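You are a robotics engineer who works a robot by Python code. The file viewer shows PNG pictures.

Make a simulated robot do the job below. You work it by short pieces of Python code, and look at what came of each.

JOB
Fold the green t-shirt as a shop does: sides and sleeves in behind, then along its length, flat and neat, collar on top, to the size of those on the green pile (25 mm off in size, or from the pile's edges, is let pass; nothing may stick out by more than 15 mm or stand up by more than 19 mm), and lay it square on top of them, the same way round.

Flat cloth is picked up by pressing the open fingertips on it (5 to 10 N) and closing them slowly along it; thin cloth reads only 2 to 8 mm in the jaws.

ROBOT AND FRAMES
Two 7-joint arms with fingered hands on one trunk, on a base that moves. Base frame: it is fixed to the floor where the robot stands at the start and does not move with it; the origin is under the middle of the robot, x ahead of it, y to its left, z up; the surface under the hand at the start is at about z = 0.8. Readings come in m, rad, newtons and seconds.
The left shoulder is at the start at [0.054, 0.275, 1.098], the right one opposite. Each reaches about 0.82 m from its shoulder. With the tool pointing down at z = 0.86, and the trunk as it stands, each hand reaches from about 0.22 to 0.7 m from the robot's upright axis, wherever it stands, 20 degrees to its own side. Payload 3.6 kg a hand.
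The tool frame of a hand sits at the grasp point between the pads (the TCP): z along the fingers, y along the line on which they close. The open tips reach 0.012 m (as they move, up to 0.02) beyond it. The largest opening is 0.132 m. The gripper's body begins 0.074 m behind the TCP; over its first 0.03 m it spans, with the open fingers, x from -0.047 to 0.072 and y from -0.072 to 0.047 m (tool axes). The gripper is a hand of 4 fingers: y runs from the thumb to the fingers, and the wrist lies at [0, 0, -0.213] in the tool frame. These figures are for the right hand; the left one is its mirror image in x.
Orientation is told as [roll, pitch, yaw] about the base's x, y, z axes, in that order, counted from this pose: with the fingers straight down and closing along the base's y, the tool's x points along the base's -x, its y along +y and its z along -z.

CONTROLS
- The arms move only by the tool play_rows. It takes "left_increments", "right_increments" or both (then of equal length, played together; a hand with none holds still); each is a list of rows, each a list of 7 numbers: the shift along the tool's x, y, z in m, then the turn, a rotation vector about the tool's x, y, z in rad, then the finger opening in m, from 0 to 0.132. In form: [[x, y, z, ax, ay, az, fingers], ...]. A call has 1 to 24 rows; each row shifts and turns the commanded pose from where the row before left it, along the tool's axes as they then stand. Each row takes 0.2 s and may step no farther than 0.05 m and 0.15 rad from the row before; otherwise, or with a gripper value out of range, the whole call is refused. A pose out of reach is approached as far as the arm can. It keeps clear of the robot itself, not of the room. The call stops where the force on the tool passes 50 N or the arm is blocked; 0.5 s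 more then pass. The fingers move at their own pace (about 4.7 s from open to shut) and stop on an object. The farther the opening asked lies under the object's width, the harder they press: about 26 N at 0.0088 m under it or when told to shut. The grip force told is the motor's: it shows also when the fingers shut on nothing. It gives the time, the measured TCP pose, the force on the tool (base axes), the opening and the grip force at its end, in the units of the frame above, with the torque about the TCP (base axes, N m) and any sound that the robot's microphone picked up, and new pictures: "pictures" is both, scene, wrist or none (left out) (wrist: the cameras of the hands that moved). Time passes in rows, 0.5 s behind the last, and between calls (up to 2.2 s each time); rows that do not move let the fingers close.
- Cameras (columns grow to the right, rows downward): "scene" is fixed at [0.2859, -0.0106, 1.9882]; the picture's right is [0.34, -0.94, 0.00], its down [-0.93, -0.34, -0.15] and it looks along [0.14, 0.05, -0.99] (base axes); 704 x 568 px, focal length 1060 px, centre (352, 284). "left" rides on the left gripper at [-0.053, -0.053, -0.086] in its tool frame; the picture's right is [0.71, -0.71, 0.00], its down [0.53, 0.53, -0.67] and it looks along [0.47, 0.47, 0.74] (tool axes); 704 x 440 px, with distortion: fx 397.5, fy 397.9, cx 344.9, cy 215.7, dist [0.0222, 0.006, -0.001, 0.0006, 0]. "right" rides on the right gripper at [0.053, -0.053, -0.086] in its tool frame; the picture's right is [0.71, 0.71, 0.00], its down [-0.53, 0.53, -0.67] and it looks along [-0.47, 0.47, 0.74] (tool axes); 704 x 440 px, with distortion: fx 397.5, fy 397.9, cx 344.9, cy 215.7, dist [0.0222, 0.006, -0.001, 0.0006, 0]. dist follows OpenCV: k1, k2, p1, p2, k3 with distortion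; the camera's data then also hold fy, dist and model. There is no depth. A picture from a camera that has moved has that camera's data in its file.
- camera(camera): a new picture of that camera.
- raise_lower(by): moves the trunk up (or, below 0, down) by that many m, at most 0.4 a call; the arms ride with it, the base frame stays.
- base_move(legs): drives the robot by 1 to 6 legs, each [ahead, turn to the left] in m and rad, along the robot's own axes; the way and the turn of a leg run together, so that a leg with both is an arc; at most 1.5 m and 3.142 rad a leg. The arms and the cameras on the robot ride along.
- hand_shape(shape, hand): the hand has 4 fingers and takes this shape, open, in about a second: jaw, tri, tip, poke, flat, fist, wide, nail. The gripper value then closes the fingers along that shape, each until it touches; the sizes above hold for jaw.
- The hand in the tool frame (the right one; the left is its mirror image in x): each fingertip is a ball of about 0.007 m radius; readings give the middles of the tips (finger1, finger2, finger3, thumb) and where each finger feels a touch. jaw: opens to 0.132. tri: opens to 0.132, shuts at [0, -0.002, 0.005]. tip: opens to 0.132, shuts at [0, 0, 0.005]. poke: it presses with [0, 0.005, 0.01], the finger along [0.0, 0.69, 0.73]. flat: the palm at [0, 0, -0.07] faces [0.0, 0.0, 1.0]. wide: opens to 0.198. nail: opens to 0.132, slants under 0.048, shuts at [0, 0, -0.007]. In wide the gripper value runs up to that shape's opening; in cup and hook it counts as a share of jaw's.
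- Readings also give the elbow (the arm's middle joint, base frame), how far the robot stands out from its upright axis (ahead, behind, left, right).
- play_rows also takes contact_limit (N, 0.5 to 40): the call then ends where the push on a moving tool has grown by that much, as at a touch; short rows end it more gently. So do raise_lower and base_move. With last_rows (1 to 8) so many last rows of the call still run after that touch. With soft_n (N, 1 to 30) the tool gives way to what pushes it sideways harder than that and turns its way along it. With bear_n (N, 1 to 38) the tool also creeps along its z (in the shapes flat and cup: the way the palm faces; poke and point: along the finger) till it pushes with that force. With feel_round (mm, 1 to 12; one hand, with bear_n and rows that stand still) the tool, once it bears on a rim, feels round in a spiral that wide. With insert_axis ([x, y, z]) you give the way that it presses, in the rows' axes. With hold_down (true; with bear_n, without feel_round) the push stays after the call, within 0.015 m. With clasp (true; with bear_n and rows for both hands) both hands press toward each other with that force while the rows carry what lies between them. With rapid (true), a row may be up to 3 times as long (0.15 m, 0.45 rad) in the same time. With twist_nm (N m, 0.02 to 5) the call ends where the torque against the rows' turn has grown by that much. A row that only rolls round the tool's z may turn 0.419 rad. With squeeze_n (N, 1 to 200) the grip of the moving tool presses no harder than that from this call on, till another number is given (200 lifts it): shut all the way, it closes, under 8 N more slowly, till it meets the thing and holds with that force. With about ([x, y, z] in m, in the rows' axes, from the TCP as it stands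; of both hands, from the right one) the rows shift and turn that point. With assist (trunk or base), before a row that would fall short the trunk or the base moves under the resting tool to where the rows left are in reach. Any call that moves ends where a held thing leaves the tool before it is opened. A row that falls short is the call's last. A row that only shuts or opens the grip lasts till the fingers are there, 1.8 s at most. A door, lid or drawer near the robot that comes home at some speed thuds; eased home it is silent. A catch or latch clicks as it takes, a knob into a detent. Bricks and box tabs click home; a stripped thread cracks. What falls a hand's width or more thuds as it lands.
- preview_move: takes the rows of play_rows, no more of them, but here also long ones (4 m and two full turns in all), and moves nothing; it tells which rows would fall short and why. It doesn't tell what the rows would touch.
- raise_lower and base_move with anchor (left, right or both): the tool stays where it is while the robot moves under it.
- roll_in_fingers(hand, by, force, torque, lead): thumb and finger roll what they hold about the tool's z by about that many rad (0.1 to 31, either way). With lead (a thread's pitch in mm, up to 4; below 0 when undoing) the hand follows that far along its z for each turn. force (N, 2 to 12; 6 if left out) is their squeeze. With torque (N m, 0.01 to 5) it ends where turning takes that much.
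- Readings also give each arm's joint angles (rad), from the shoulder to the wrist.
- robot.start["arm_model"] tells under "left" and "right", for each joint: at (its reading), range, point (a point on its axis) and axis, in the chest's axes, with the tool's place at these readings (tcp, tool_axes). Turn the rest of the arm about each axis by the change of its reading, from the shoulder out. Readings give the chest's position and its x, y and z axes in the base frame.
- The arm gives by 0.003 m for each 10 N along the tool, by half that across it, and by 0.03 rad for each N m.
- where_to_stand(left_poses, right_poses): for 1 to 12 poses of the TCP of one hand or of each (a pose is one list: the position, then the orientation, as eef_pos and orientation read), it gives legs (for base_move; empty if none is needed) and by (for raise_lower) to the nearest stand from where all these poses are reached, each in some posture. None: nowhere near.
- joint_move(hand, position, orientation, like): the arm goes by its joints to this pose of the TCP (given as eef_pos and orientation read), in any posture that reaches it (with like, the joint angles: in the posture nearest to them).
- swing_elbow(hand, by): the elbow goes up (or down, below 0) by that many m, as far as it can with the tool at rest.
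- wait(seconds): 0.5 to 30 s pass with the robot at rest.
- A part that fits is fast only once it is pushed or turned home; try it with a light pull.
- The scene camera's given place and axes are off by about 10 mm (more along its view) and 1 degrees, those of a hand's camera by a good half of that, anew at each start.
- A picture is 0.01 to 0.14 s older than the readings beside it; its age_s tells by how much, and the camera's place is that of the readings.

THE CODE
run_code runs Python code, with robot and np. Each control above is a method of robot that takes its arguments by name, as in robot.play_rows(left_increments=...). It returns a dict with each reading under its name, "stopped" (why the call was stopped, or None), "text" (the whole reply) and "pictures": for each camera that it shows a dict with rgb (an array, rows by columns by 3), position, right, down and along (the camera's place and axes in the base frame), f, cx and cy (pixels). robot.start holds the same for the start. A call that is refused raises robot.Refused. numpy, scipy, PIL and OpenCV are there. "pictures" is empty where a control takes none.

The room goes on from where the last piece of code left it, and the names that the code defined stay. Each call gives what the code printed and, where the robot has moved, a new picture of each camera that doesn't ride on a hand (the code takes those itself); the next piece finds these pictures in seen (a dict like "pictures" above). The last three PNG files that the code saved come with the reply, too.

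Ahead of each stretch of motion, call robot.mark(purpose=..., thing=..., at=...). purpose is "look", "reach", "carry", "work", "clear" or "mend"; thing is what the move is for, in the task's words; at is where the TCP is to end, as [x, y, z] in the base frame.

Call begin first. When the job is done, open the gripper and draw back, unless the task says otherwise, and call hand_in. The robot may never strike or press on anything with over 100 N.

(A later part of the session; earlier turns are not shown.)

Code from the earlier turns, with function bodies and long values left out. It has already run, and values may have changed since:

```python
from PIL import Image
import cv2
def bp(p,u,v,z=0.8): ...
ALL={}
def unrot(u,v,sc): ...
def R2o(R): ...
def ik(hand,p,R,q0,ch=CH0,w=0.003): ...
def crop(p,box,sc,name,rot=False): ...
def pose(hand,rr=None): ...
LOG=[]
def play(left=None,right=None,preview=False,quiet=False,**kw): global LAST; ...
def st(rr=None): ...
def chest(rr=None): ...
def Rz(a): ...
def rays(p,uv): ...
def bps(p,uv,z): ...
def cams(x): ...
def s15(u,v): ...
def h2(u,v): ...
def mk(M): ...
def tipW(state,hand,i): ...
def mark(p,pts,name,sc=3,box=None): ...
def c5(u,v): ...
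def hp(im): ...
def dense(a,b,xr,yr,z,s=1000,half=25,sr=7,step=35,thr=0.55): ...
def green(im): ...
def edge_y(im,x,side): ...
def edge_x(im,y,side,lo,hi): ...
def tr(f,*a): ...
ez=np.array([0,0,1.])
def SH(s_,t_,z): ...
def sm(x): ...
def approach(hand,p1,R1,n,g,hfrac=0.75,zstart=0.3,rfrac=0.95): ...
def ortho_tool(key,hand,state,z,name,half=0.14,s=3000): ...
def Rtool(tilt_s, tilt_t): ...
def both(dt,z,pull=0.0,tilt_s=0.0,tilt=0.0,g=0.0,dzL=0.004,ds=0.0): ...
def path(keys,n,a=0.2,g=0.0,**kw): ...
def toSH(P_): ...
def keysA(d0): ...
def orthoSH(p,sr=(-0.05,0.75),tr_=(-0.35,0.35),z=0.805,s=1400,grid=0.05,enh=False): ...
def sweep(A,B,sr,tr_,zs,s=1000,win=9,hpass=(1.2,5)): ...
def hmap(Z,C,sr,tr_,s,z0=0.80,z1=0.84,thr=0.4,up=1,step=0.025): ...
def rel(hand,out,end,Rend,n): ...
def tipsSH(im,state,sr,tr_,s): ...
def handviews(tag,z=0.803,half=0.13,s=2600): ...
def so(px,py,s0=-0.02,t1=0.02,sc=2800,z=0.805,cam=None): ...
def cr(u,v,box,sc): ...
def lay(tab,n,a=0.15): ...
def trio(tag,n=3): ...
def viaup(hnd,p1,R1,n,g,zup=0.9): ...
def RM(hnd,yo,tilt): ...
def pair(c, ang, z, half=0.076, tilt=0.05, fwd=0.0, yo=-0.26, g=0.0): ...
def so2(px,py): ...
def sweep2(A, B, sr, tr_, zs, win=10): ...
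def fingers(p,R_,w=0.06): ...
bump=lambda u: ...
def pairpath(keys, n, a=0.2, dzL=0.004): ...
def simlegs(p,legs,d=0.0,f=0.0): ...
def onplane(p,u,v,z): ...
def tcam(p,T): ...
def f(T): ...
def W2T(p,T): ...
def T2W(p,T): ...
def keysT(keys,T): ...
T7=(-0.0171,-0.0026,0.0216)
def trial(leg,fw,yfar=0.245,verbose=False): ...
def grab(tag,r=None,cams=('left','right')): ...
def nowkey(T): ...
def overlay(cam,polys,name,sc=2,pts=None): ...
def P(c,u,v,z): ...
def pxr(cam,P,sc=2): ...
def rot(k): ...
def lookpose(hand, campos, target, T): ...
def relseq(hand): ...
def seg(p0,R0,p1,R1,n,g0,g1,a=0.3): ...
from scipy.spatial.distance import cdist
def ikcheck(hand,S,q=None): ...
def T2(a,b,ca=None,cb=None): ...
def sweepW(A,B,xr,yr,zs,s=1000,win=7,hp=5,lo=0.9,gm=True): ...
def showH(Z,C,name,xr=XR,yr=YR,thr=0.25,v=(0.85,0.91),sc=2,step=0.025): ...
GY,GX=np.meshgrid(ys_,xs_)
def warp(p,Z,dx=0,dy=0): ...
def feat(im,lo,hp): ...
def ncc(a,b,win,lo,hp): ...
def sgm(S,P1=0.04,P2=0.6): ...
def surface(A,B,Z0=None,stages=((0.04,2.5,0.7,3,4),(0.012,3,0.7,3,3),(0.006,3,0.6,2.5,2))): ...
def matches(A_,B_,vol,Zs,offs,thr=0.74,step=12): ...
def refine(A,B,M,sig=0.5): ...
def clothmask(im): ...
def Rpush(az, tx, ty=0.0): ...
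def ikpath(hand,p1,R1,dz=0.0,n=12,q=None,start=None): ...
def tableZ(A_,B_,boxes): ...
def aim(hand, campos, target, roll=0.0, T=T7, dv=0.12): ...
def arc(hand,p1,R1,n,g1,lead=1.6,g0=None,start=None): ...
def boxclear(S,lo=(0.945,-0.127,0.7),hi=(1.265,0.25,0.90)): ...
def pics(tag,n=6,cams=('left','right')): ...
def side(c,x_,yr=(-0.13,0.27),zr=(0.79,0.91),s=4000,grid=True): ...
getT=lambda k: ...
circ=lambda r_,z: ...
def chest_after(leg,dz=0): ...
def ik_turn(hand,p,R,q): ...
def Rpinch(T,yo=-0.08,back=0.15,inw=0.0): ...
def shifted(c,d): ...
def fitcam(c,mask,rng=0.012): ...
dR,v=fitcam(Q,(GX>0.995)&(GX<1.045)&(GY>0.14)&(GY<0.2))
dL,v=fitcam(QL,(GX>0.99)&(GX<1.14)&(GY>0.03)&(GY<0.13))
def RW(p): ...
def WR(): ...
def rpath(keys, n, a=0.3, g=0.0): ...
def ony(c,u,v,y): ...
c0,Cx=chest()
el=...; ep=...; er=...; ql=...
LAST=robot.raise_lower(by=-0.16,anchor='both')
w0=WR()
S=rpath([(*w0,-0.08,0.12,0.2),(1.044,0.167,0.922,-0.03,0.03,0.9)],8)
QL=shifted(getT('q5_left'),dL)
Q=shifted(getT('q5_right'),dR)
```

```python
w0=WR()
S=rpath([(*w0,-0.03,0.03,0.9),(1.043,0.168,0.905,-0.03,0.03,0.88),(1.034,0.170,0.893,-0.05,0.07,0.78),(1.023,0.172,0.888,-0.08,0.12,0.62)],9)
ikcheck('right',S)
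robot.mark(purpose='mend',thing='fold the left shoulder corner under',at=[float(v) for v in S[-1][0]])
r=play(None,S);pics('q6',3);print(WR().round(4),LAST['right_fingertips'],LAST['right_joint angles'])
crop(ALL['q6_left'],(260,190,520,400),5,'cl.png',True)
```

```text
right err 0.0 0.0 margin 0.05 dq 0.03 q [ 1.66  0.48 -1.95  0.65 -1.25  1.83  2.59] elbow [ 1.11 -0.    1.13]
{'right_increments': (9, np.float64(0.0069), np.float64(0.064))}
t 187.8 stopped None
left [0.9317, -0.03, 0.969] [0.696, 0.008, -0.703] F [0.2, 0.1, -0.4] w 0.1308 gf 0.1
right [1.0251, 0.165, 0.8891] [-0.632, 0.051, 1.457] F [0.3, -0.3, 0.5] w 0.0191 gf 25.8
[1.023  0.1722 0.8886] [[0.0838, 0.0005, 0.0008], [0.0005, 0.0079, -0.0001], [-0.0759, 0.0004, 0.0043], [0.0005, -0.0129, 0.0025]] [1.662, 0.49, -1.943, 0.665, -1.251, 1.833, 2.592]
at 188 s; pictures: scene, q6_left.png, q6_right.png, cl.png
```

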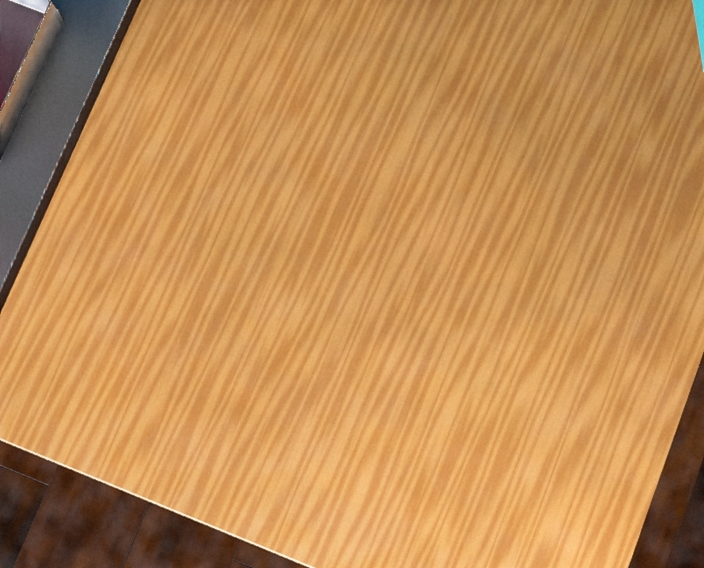

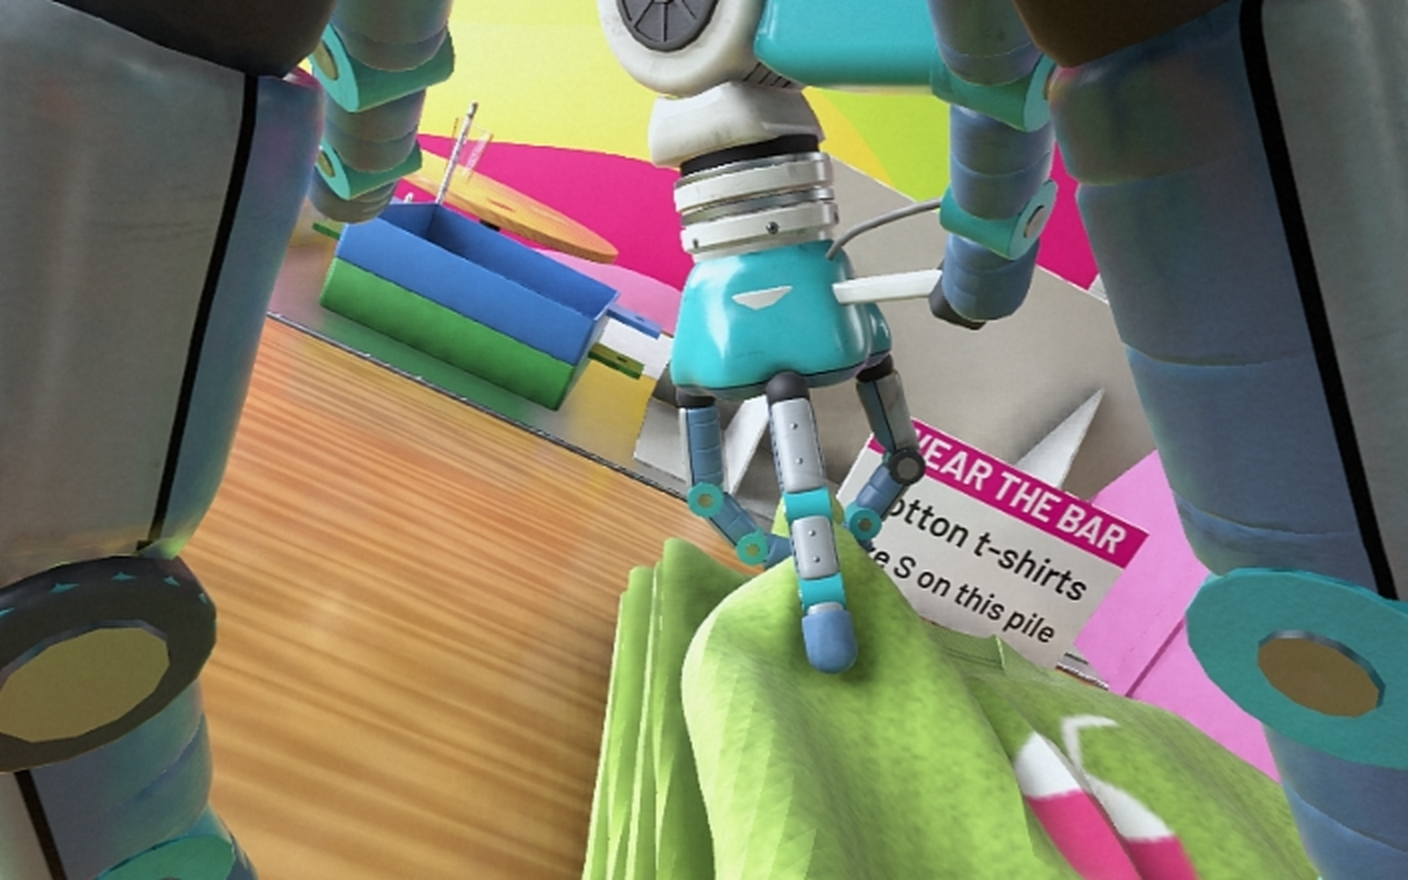

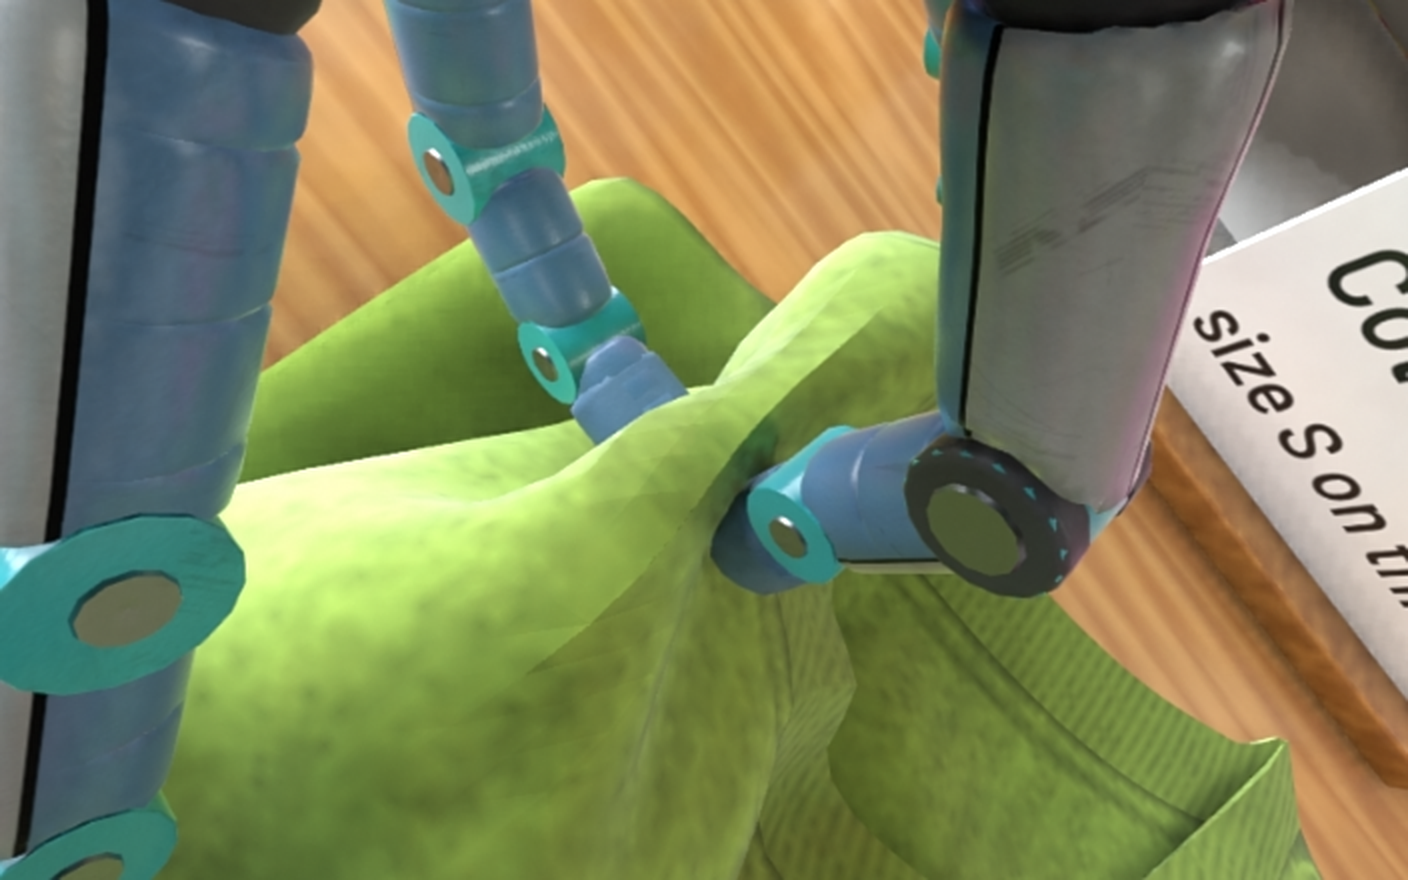

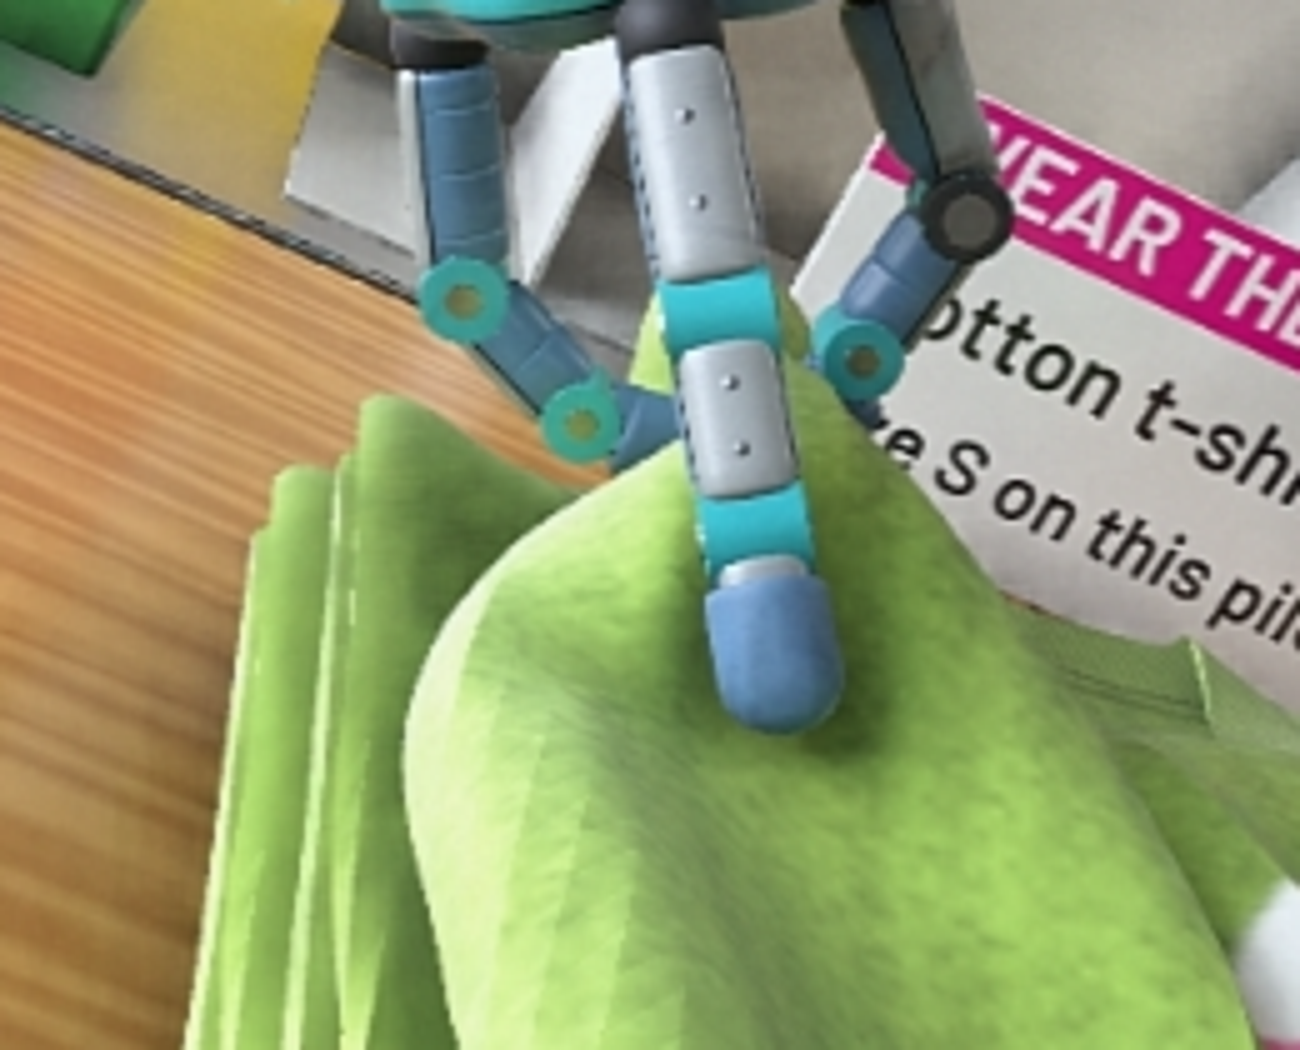

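```python
tab=[(1.020,0.1725,0.8865,0.13,0.62,0),(1.015,0.173,0.885,0.14,0.62,0),(1.013,0.173,0.885,0.15,0.60,0.024),(1.010,0.173,0.886,0.17,0.57,0.03),(1.006,0.173,0.887,0.19,0.53,0.036),(1.002,0.173,0.889,0.2,0.48,0.042),(0.998,0.173,0.893,0.2,0.43,0.048),(0.996,0.172,0.902,0.2,0.38,0.054),(0.996,0.170,0.916,0.19,0.32,0.06),(0.999,0.168,0.934,0.17,0.25,0.066),(1.006,0.166,0.953,0.15,0.17,0.072),(1.016,0.164,0.970,0.13,0.10,0.078),(1.026,0.162,0.984,0.11,0.04,0.084),(1.032,0.161,0.992,0.10,0.01,0.09),(1.034,0.16,0.995,0.10,0.0,0.096)]
S=[(RW(t[:3]),Rpinch(T7,-0.08,t[3],t[4]),t[5]) for t in tab]
ikcheck('right',S)
print('hands apart',min(cdist(fingers(*pose('left'),0.13),fingers(*s_)).min() for s_ in S))
robot.mark(purpose='clear',thing='left shoulder of the green t-shirt',at=[float(v) for v in S[-1][0]])
r=play(None,S);pics('q7',6);print(WR().round(4))
crop(ALL['q7_left'],(260,230,520,440),5,'cl.png',True)
```

```text
right err 0.0 0.0 margin 0.14 dq 0.14 q [ 1.81  1.09 -1.69  1.32 -1.1   1.52  2.69] elbow [1.27 0.01 1.23]
hands apart 0.06839376028673318
{'right_increments': (15, np.float64(0.0203), np.float64(0.082))}
t 191.2 stopped None
left [0.9321, -0.0297, 0.969] [0.696, 0.008, -0.703] F [0.3, -0.2, -0.3] w 0.1308 gf 0.1
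right [1.0365, 0.1536, 0.9953] [-0.005, 0.099, 1.505] F [0.0, -0.2, 0.1] w 0.0949 gf 0.0
[1.0342 0.1606 0.9948]
at 191 s; pictures: scene, q7_left.png, q7_right.png, cl.png
```

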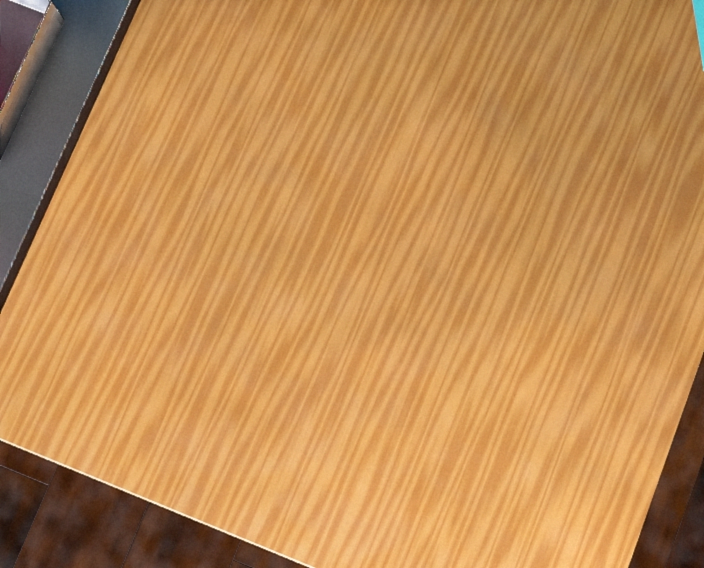

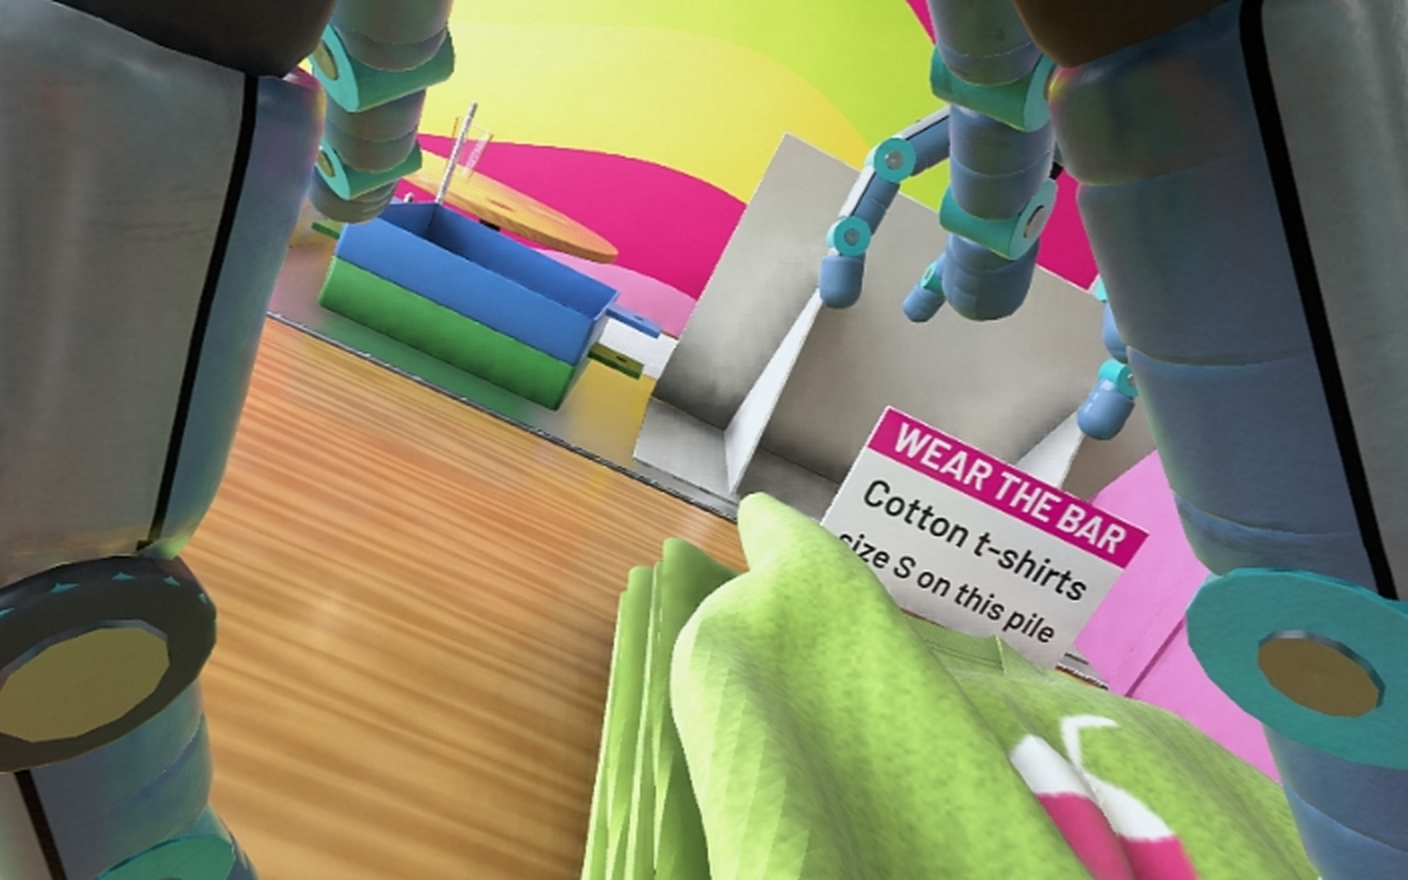

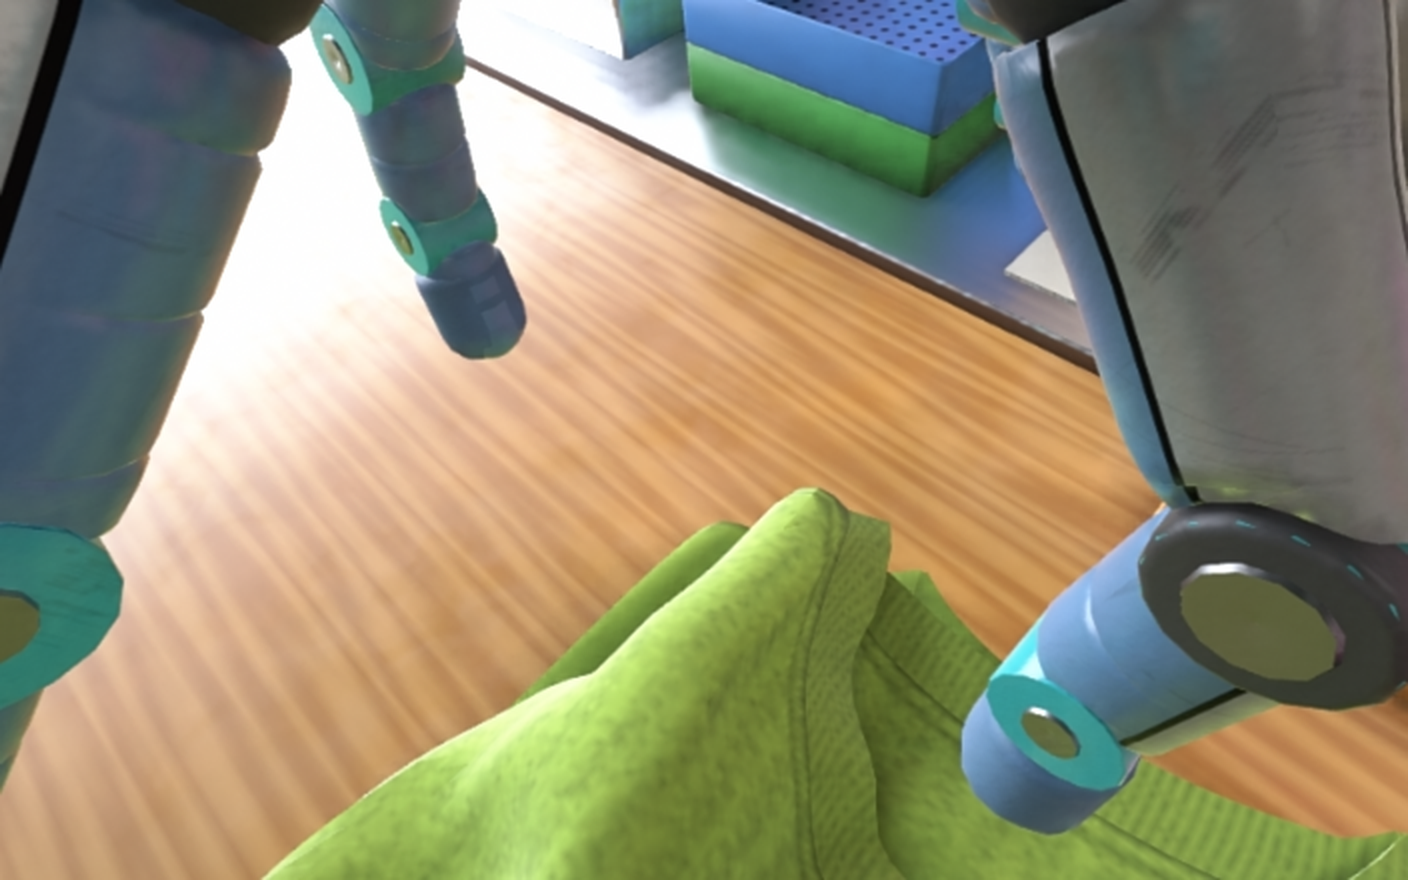

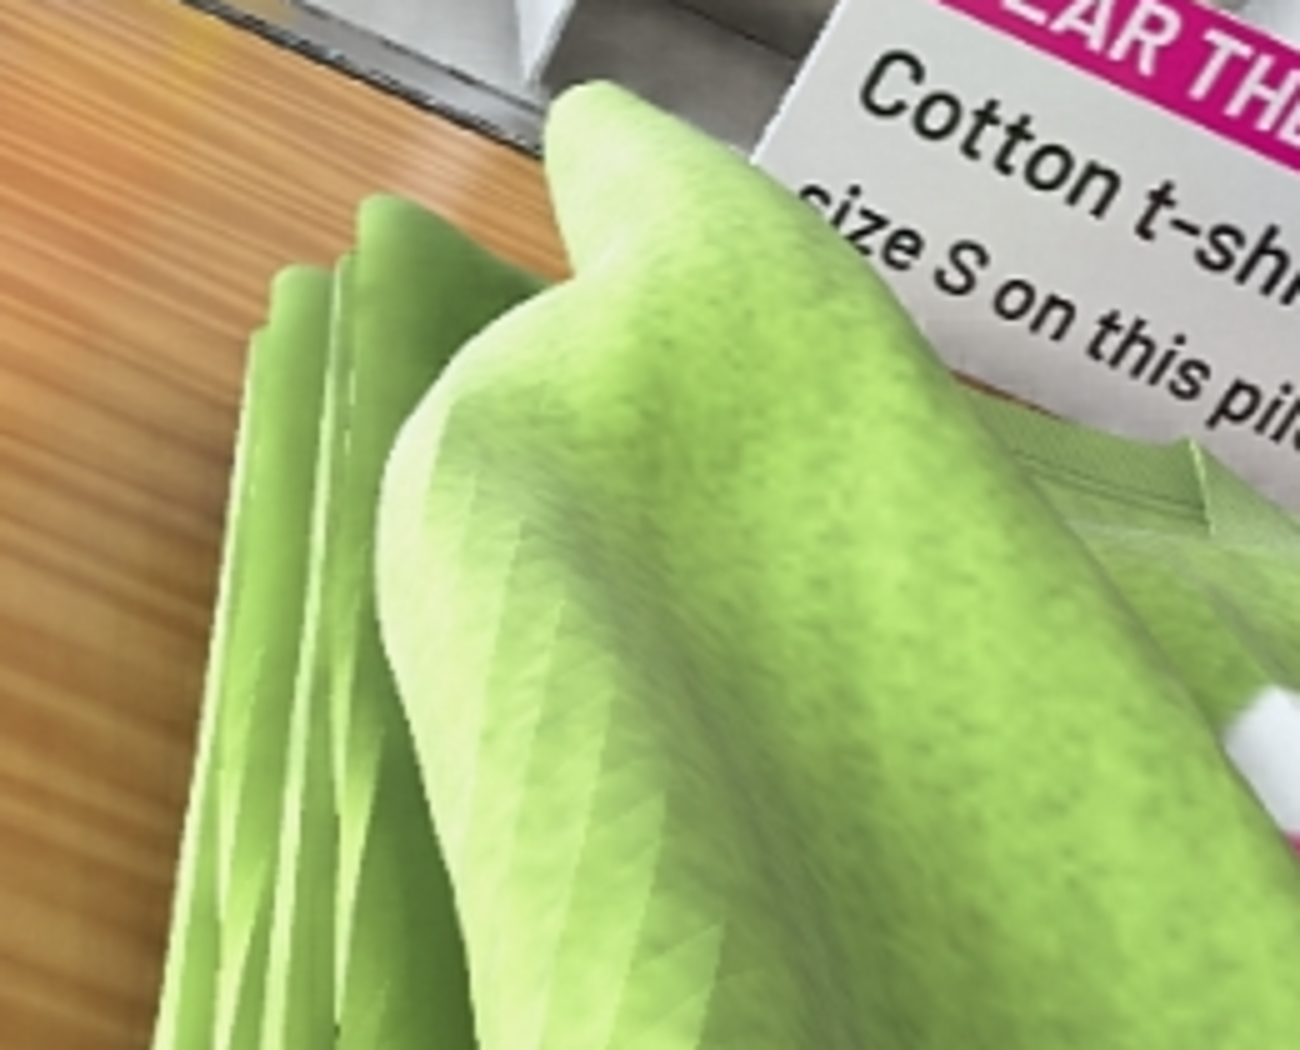

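```python
Q=shifted(getT('q7_right'),dR);QL=shifted(getT('q7_left'),dL)
print(Q['position'].round(3),QL['position'].round(3))
for a,b in(((756,493),(812,489)),((748,571),(597,674)),((672,540),(722,522)),((690,620),(440,750))): print(a,b,*T2(a,b,QL,Q))
best=None
for oz in(-0.002,-0.001,0,0.001,0.002):
    Zq,Cq=surface(shifted(QL,[0,0,oz]),Q,Z0=np.full(GX.shape,0.89),stages=((0.03,3,0.9,4,4),(0.01,3,0.9,4,2.5)))
    m=(GX>1.0)&(GX<1.06)&(GY>0.125)&(GY<0.17);print(oz,Cq[m].mean())
    if best is None or Cq[m].mean()>best[0]: best=(Cq[m].mean(),Zq,Cq,oz)
showH(best[1],best[2],'h.png',thr=0.45,v=(0.85,0.92),step=0.02)
Image.fromarray(np.hstack([cv2.resize(warp(c,best[1]),None,fx=2,fy=2,interpolation=cv2.INTER_CUBIC) for c in(QL,Q)])).save('w.png')
```

```text
[1.086 0.111 1.086] [ 0.909 -0.13   0.998]
(756, 493) (812, 489) [1.0079 0.2265 0.8842] [array([0.5, 1. ]), array([-0.7, -1.6])]
(748, 571) (597, 674) [0.9966 0.1442 0.8805] [array([0.9, 1.4]), array([-0.7, -2.2])]
(672, 540) (722, 522) [0.9787 0.2154 0.8499] [array([0.9, 1.7]), array([-1. , -2.4])]
(690, 620) (440, 750) [0.9746 0.1046 0.8729] [array([0.7, 1. ]), array([-0.4, -1.5])]
-0.002 0.27221292
-0.001 0.27758074
0 0.3107657
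0.001 0.25915506
0.002 0.2975863
at 191 s; pictures: h.png, w.png
```

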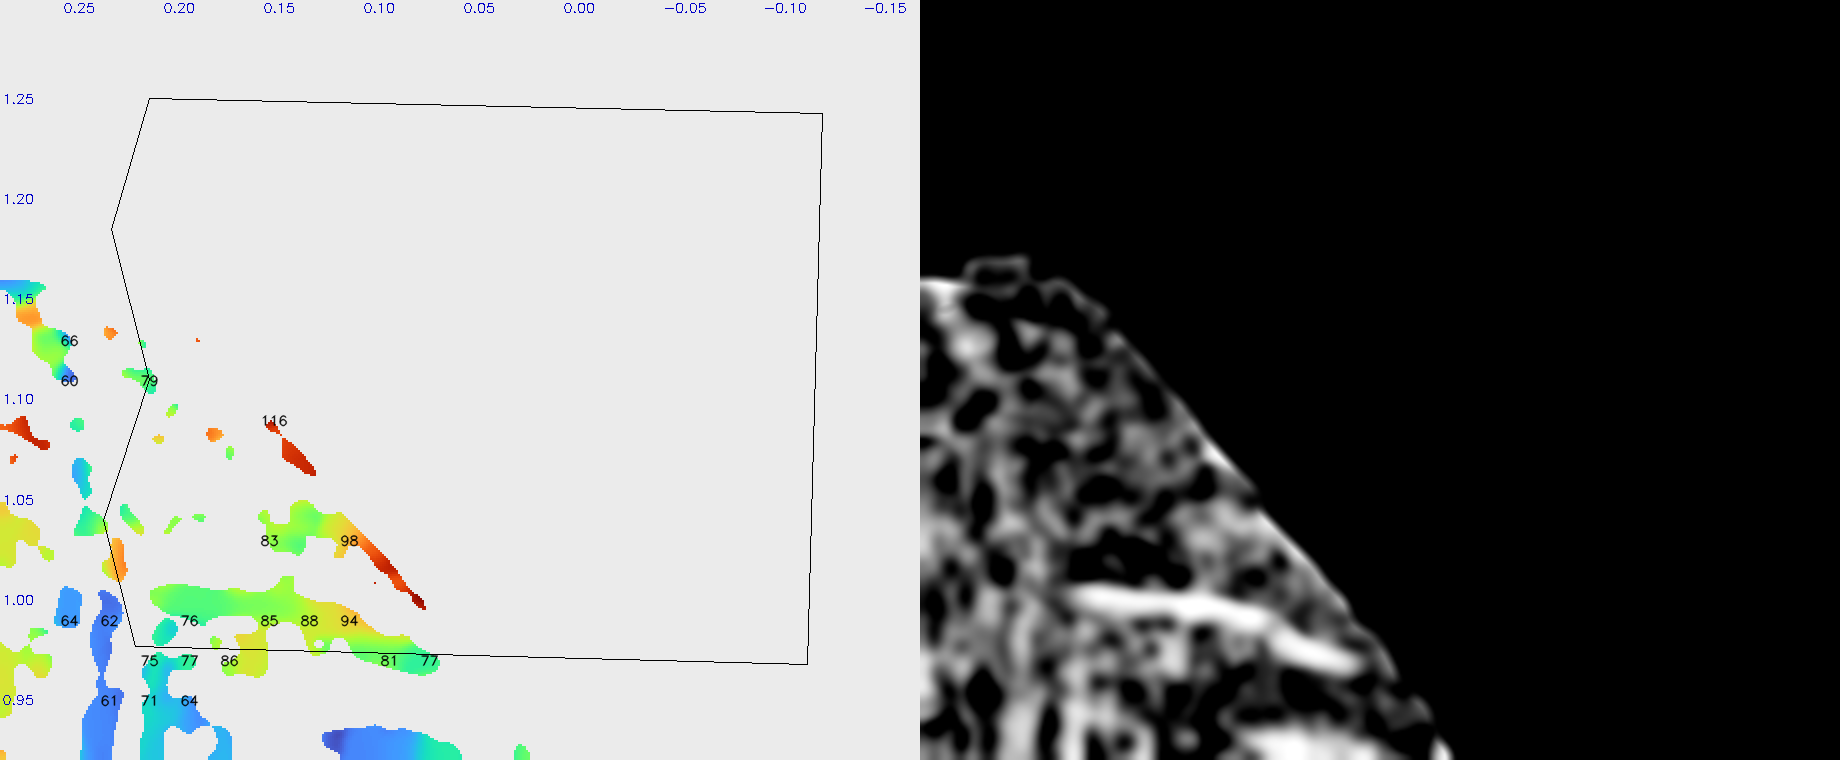

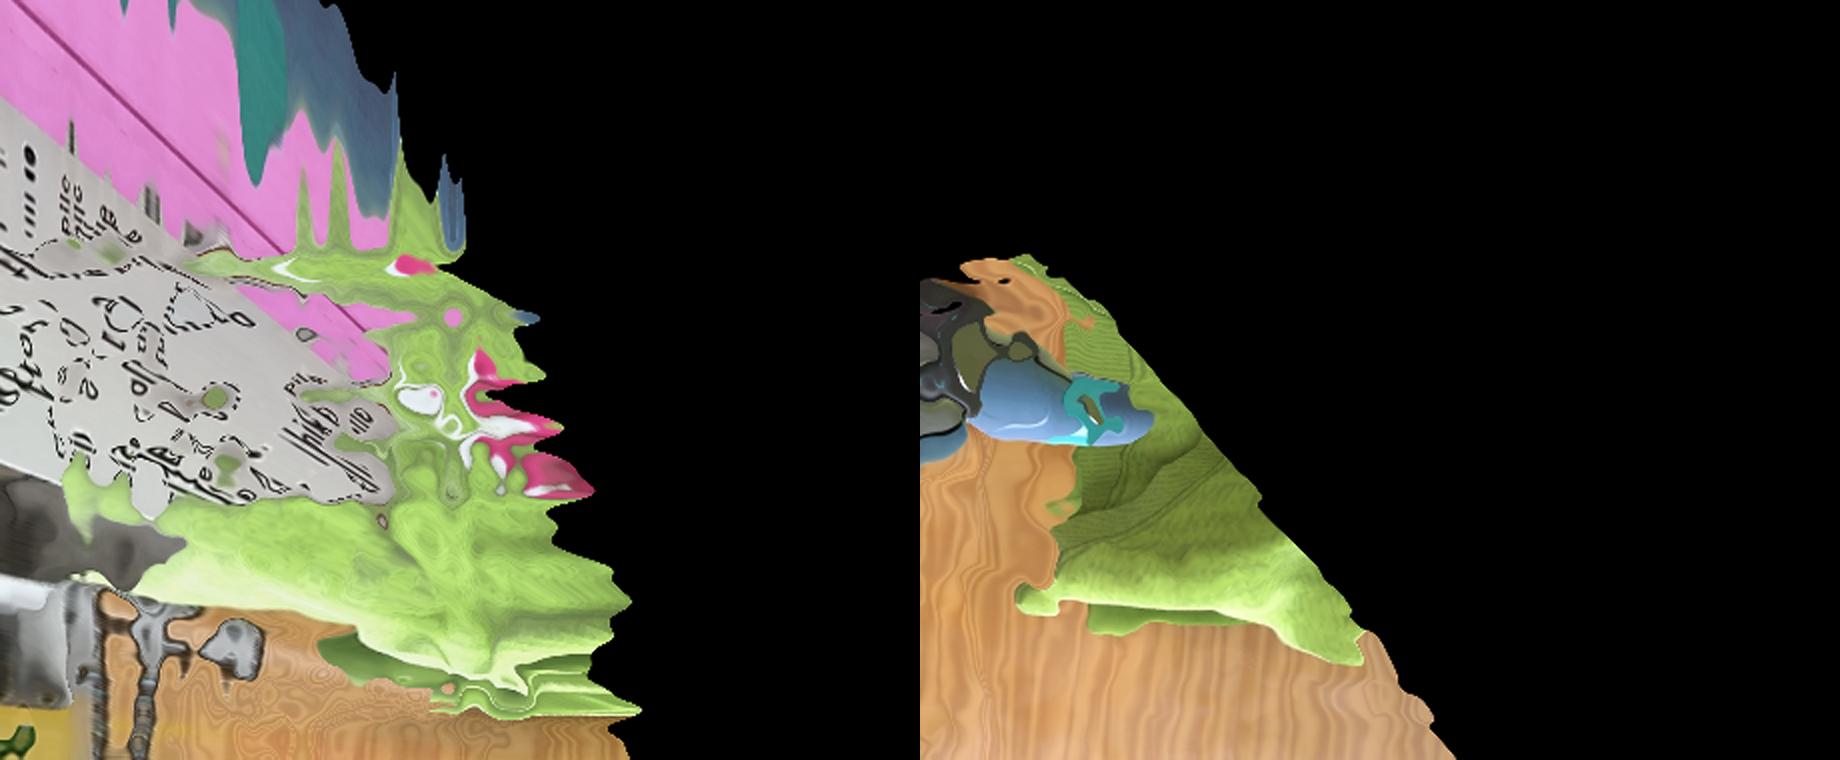

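```python
for u,v in((820,525),(870,575),(920,630),(965,705),(1005,765)): print((u,v),[ony(QL,u,v,y_).tolist() for y_ in(0.18,0.15,0.12,0.09,0.06)])
for cp in((0.99,-0.2,1.16),(1.0,-0.2,1.19),(0.96,-0.19,1.15)):
  for roll in(-0.5,-0.25,0):
    p,R=aim('left',np.array(cp),(1.10,0.05,0.88),roll);o=ikpath('left',p,R);print('L',cp,roll,np.round(T2W(p,T7),3),np.round(o[0],2),o[1:4])
for cp in((1.25,-0.08,1.19),(1.28,-0.05,1.19),(1.23,-0.12,1.18)):
  for roll in(-0.25,0,0.25):
    p,R=aim('right',np.array(cp),(1.10,0.06,0.88),roll);o=ikpath('right',p,R);print('R',cp,roll,np.round(T2W(p,T7),3),np.round(o[0],2),o[1:4])
```

```text
(820, 525) [[1.028, 0.18, 0.897], [1.016, 0.15, 0.907], [1.005, 0.12, 0.917], [0.993, 0.09, 0.926], [0.982, 0.06, 0.936]]
(870, 575) [[1.059, 0.18, 0.885], [1.045, 0.15, 0.896], [1.03, 0.12, 0.907], [1.016, 0.09, 0.918], [1.001, 0.06, 0.929]]
(920, 630) [[1.094, 0.18, 0.87], [1.076, 0.15, 0.883], [1.058, 0.12, 0.895], [1.04, 0.09, 0.907], [1.022, 0.06, 0.92]]
(965, 705) [[1.135, 0.18, 0.844], [1.113, 0.15, 0.859], [1.091, 0.12, 0.874], [1.069, 0.09, 0.889], [1.047, 0.06, 0.904]]
(1005, 765) [[1.171, 0.18, 0.823], [1.146, 0.15, 0.84], [1.12, 0.12, 0.857], [1.095, 0.09, 0.874], [1.069, 0.06, 0.891]]
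L (0.99, -0.2, 1.16) -0.5 [ 1.02  -0.118  1.086] [ 1.87  0.16 -0.95  1.46 -1.36  1.52 -2.73] (np.float64(0.0), np.float64(0.0), np.float64(0.28))
L (0.99, -0.2, 1.16) -0.25 [ 1.023 -0.119  1.087] [ 1.96  0.11 -0.98  1.39 -1.38  1.6  -2.91] (np.float64(0.0), np.float64(0.0), np.float64(0.09))
L (0.99, -0.2, 1.16) 0 [ 1.025 -0.12   1.087] [ 1.94  0.01 -0.89  1.42 -1.57  1.78 -2.97] (np.float64(0.0083), np.float64(0.064), np.float64(0.03))
L (1.0, -0.2, 1.19) -0.5 [ 1.025 -0.121  1.111] [ 1.94  0.13 -0.91  1.35 -1.3   1.59 -2.71] (np.float64(0.0), np.float64(0.0), np.float64(0.29))
L (1.0, -0.2, 1.19) -0.25 [ 1.028 -0.122  1.112] [ 2.03  0.07 -0.95  1.27 -1.32  1.68 -2.91] (np.float64(0.0), np.float64(0.0), np.float64(0.09))
L (1.0, -0.2, 1.19) 0 [ 1.031 -0.122  1.112] [ 1.98 -0.05 -0.79  1.31 -1.57  1.89 -2.97] (np.float64(0.0096), np.float64(0.068), np.float64(0.03))
L (0.96, -0.19, 1.15) -0.5 [ 1.    -0.11   1.079] [ 1.83  0.2  -0.96  1.46 -1.35  1.51 -2.89] (np.float64(0.0), np.float64(0.0), np.float64(0.11))
L (0.96, -0.19, 1.15) -0.25 [ 1.003 -0.111  1.079] [ 1.79  0.07 -0.83  1.47 -1.57  1.74 -2.97] (np.float64(0.0054), np.float64(0.044), np.float64(0.03))
L (0.96, -0.19, 1.15) 0 [ 1.005 -0.112  1.08 ] [ 1.92  0.11 -0.95  1.57 -1.57  1.69 -2.97] (np.float64(0.0172), np.float64(0.144), np.float64(0.03))
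R (1.25, -0.08, 1.19) -0.25 [ 1.195 -0.033  1.102] [ 2.22  1.75 -1.59  2.29 -1.05  1.8   2.81] (np.float64(0.0), np.float64(0.0), np.float64(0.19))
R (1.25, -0.08, 1.19) 0 [ 1.197 -0.03   1.102] [ 2.18  1.8  -1.6   2.21 -0.97  1.77  2.92] (np.float64(0.0), np.float64(0.0), np.float64(0.08))
R (1.25, -0.08, 1.19) 0.25 [ 1.199 -0.028  1.102] [ 2.94  1.82 -2.47  2.13 -0.91  1.66  2.97] (np.float64(0.0005), np.float64(0.004), np.float64(0.03))
R (1.28, -0.05, 1.19) -0.25 [ 1.216 -0.014  1.103] [ 2.18  1.84 -1.57  2.26 -1.1   1.81  2.5 ] (np.float64(0.0), np.float64(0.0), np.float64(0.2))
R (1.28, -0.05, 1.19) 0 [ 1.217 -0.012  1.103] [ 2.14  1.85 -1.59  2.17 -1.02  1.8   2.62] (np.float64(0.0), np.float64(0.0), np.float64(0.21))
R (1.28, -0.05, 1.19) 0.25 [ 1.219 -0.009  1.103] [ 2.1   1.88 -1.6   2.09 -0.93  1.78  2.74] (np.float64(0.0), np.float64(0.0), np.float64(0.23))
R (1.23, -0.12, 1.18) -0.25 [ 1.183 -0.059  1.096] [ 2.94  1.66 -2.39  2.34 -1.    1.6   2.97] (np.float64(0.0036), np.float64(0.033), np.float64(0.03))
R (1.23, -0.12, 1.18) 0 [ 1.185 -0.057  1.096] [ 2.94  1.72 -2.46  2.23 -0.93  1.6   2.97] (np.float64(0.0131), np.float64(0.114), np.float64(0.03))
R (1.23, -0.12, 1.18) 0.25 [ 1.187 -0.056  1.096] [ 2.94  1.76 -2.54  2.12 -0.84  1.58  2.97] (np.float64(0.0237), np.float64(0.198), np.float64(0.03))
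at 191 s; pictures: none, as the robot has not moved
```

```python
pl,Rl=aim('left',np.array((0.985,-0.195,1.15)),(1.09,0.06,0.88),-0.55);pr,Rr=aim('right',np.array((1.26,-0.03,1.18)),(1.09,0.06,0.88),-0.15)
SL=arc('left',pl,Rl,11,0.132,lead=0.6,g0=0.132);SR=arc('right',pr,Rr,11,0.132,lead=1.2)
print(boxclear(SL),boxclear(SR));ikcheck('left',SL);ikcheck('right',SR)
print([round(cdist(fingers(*l),fingers(*r_)).min(),3) for l,r_ in zip(SL,SR)])
robot.mark(purpose='look',thing='flatness of the folded green t-shirt',at=[float(v) for v in pr])
r=play(SL,SR);pics('r1',8)
```

```text
[0.056 0.061 0.071 0.085 0.1   0.113 0.126 0.136 0.145 0.15  0.153] [0.092 0.098 0.107 0.117 0.127 0.138 0.148 0.159 0.169 0.176 0.179]
left err 0.0 0.0 margin 0.23 dq 0.07 q [ 1.83  0.19 -0.96  1.5  -1.39  1.47 -2.68] elbow [ 0.69 -0.27  1.19]
right err 0.0 0.0 margin 0.25 dq 0.13 q [ 2.12  1.76 -1.6   2.18 -1.1   1.76  2.5 ] elbow [ 1.46 -0.09  1.25]
[np.float64(0.078), np.float64(0.085), np.float64(0.099), np.float64(0.097), np.float64(0.088), np.float64(0.083), np.float64(0.083), np.float64(0.084), np.float64(0.085), np.float64(0.083), np.float64(0.077)]
{'left_increments': (11, np.float64(0.0196), np.float64(0.048)), 'right_increments': (11, np.float64(0.0311), np.float64(0.062))}
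t 193.8 stopped None
left [1.0173, -0.1151, 1.0782] [0.347, -0.199, -0.768] F [-0.3, 0.0, -0.7] w 0.1308 gf 0.0
right [1.1984, 0.0001, 1.0909] [-0.092, -0.023, 2.016] F [-0.1, -0.5, 0.0] w 0.1321 gf 0.2
at 194 s; pictures: scene, r1_left.png, r1_right.png
```

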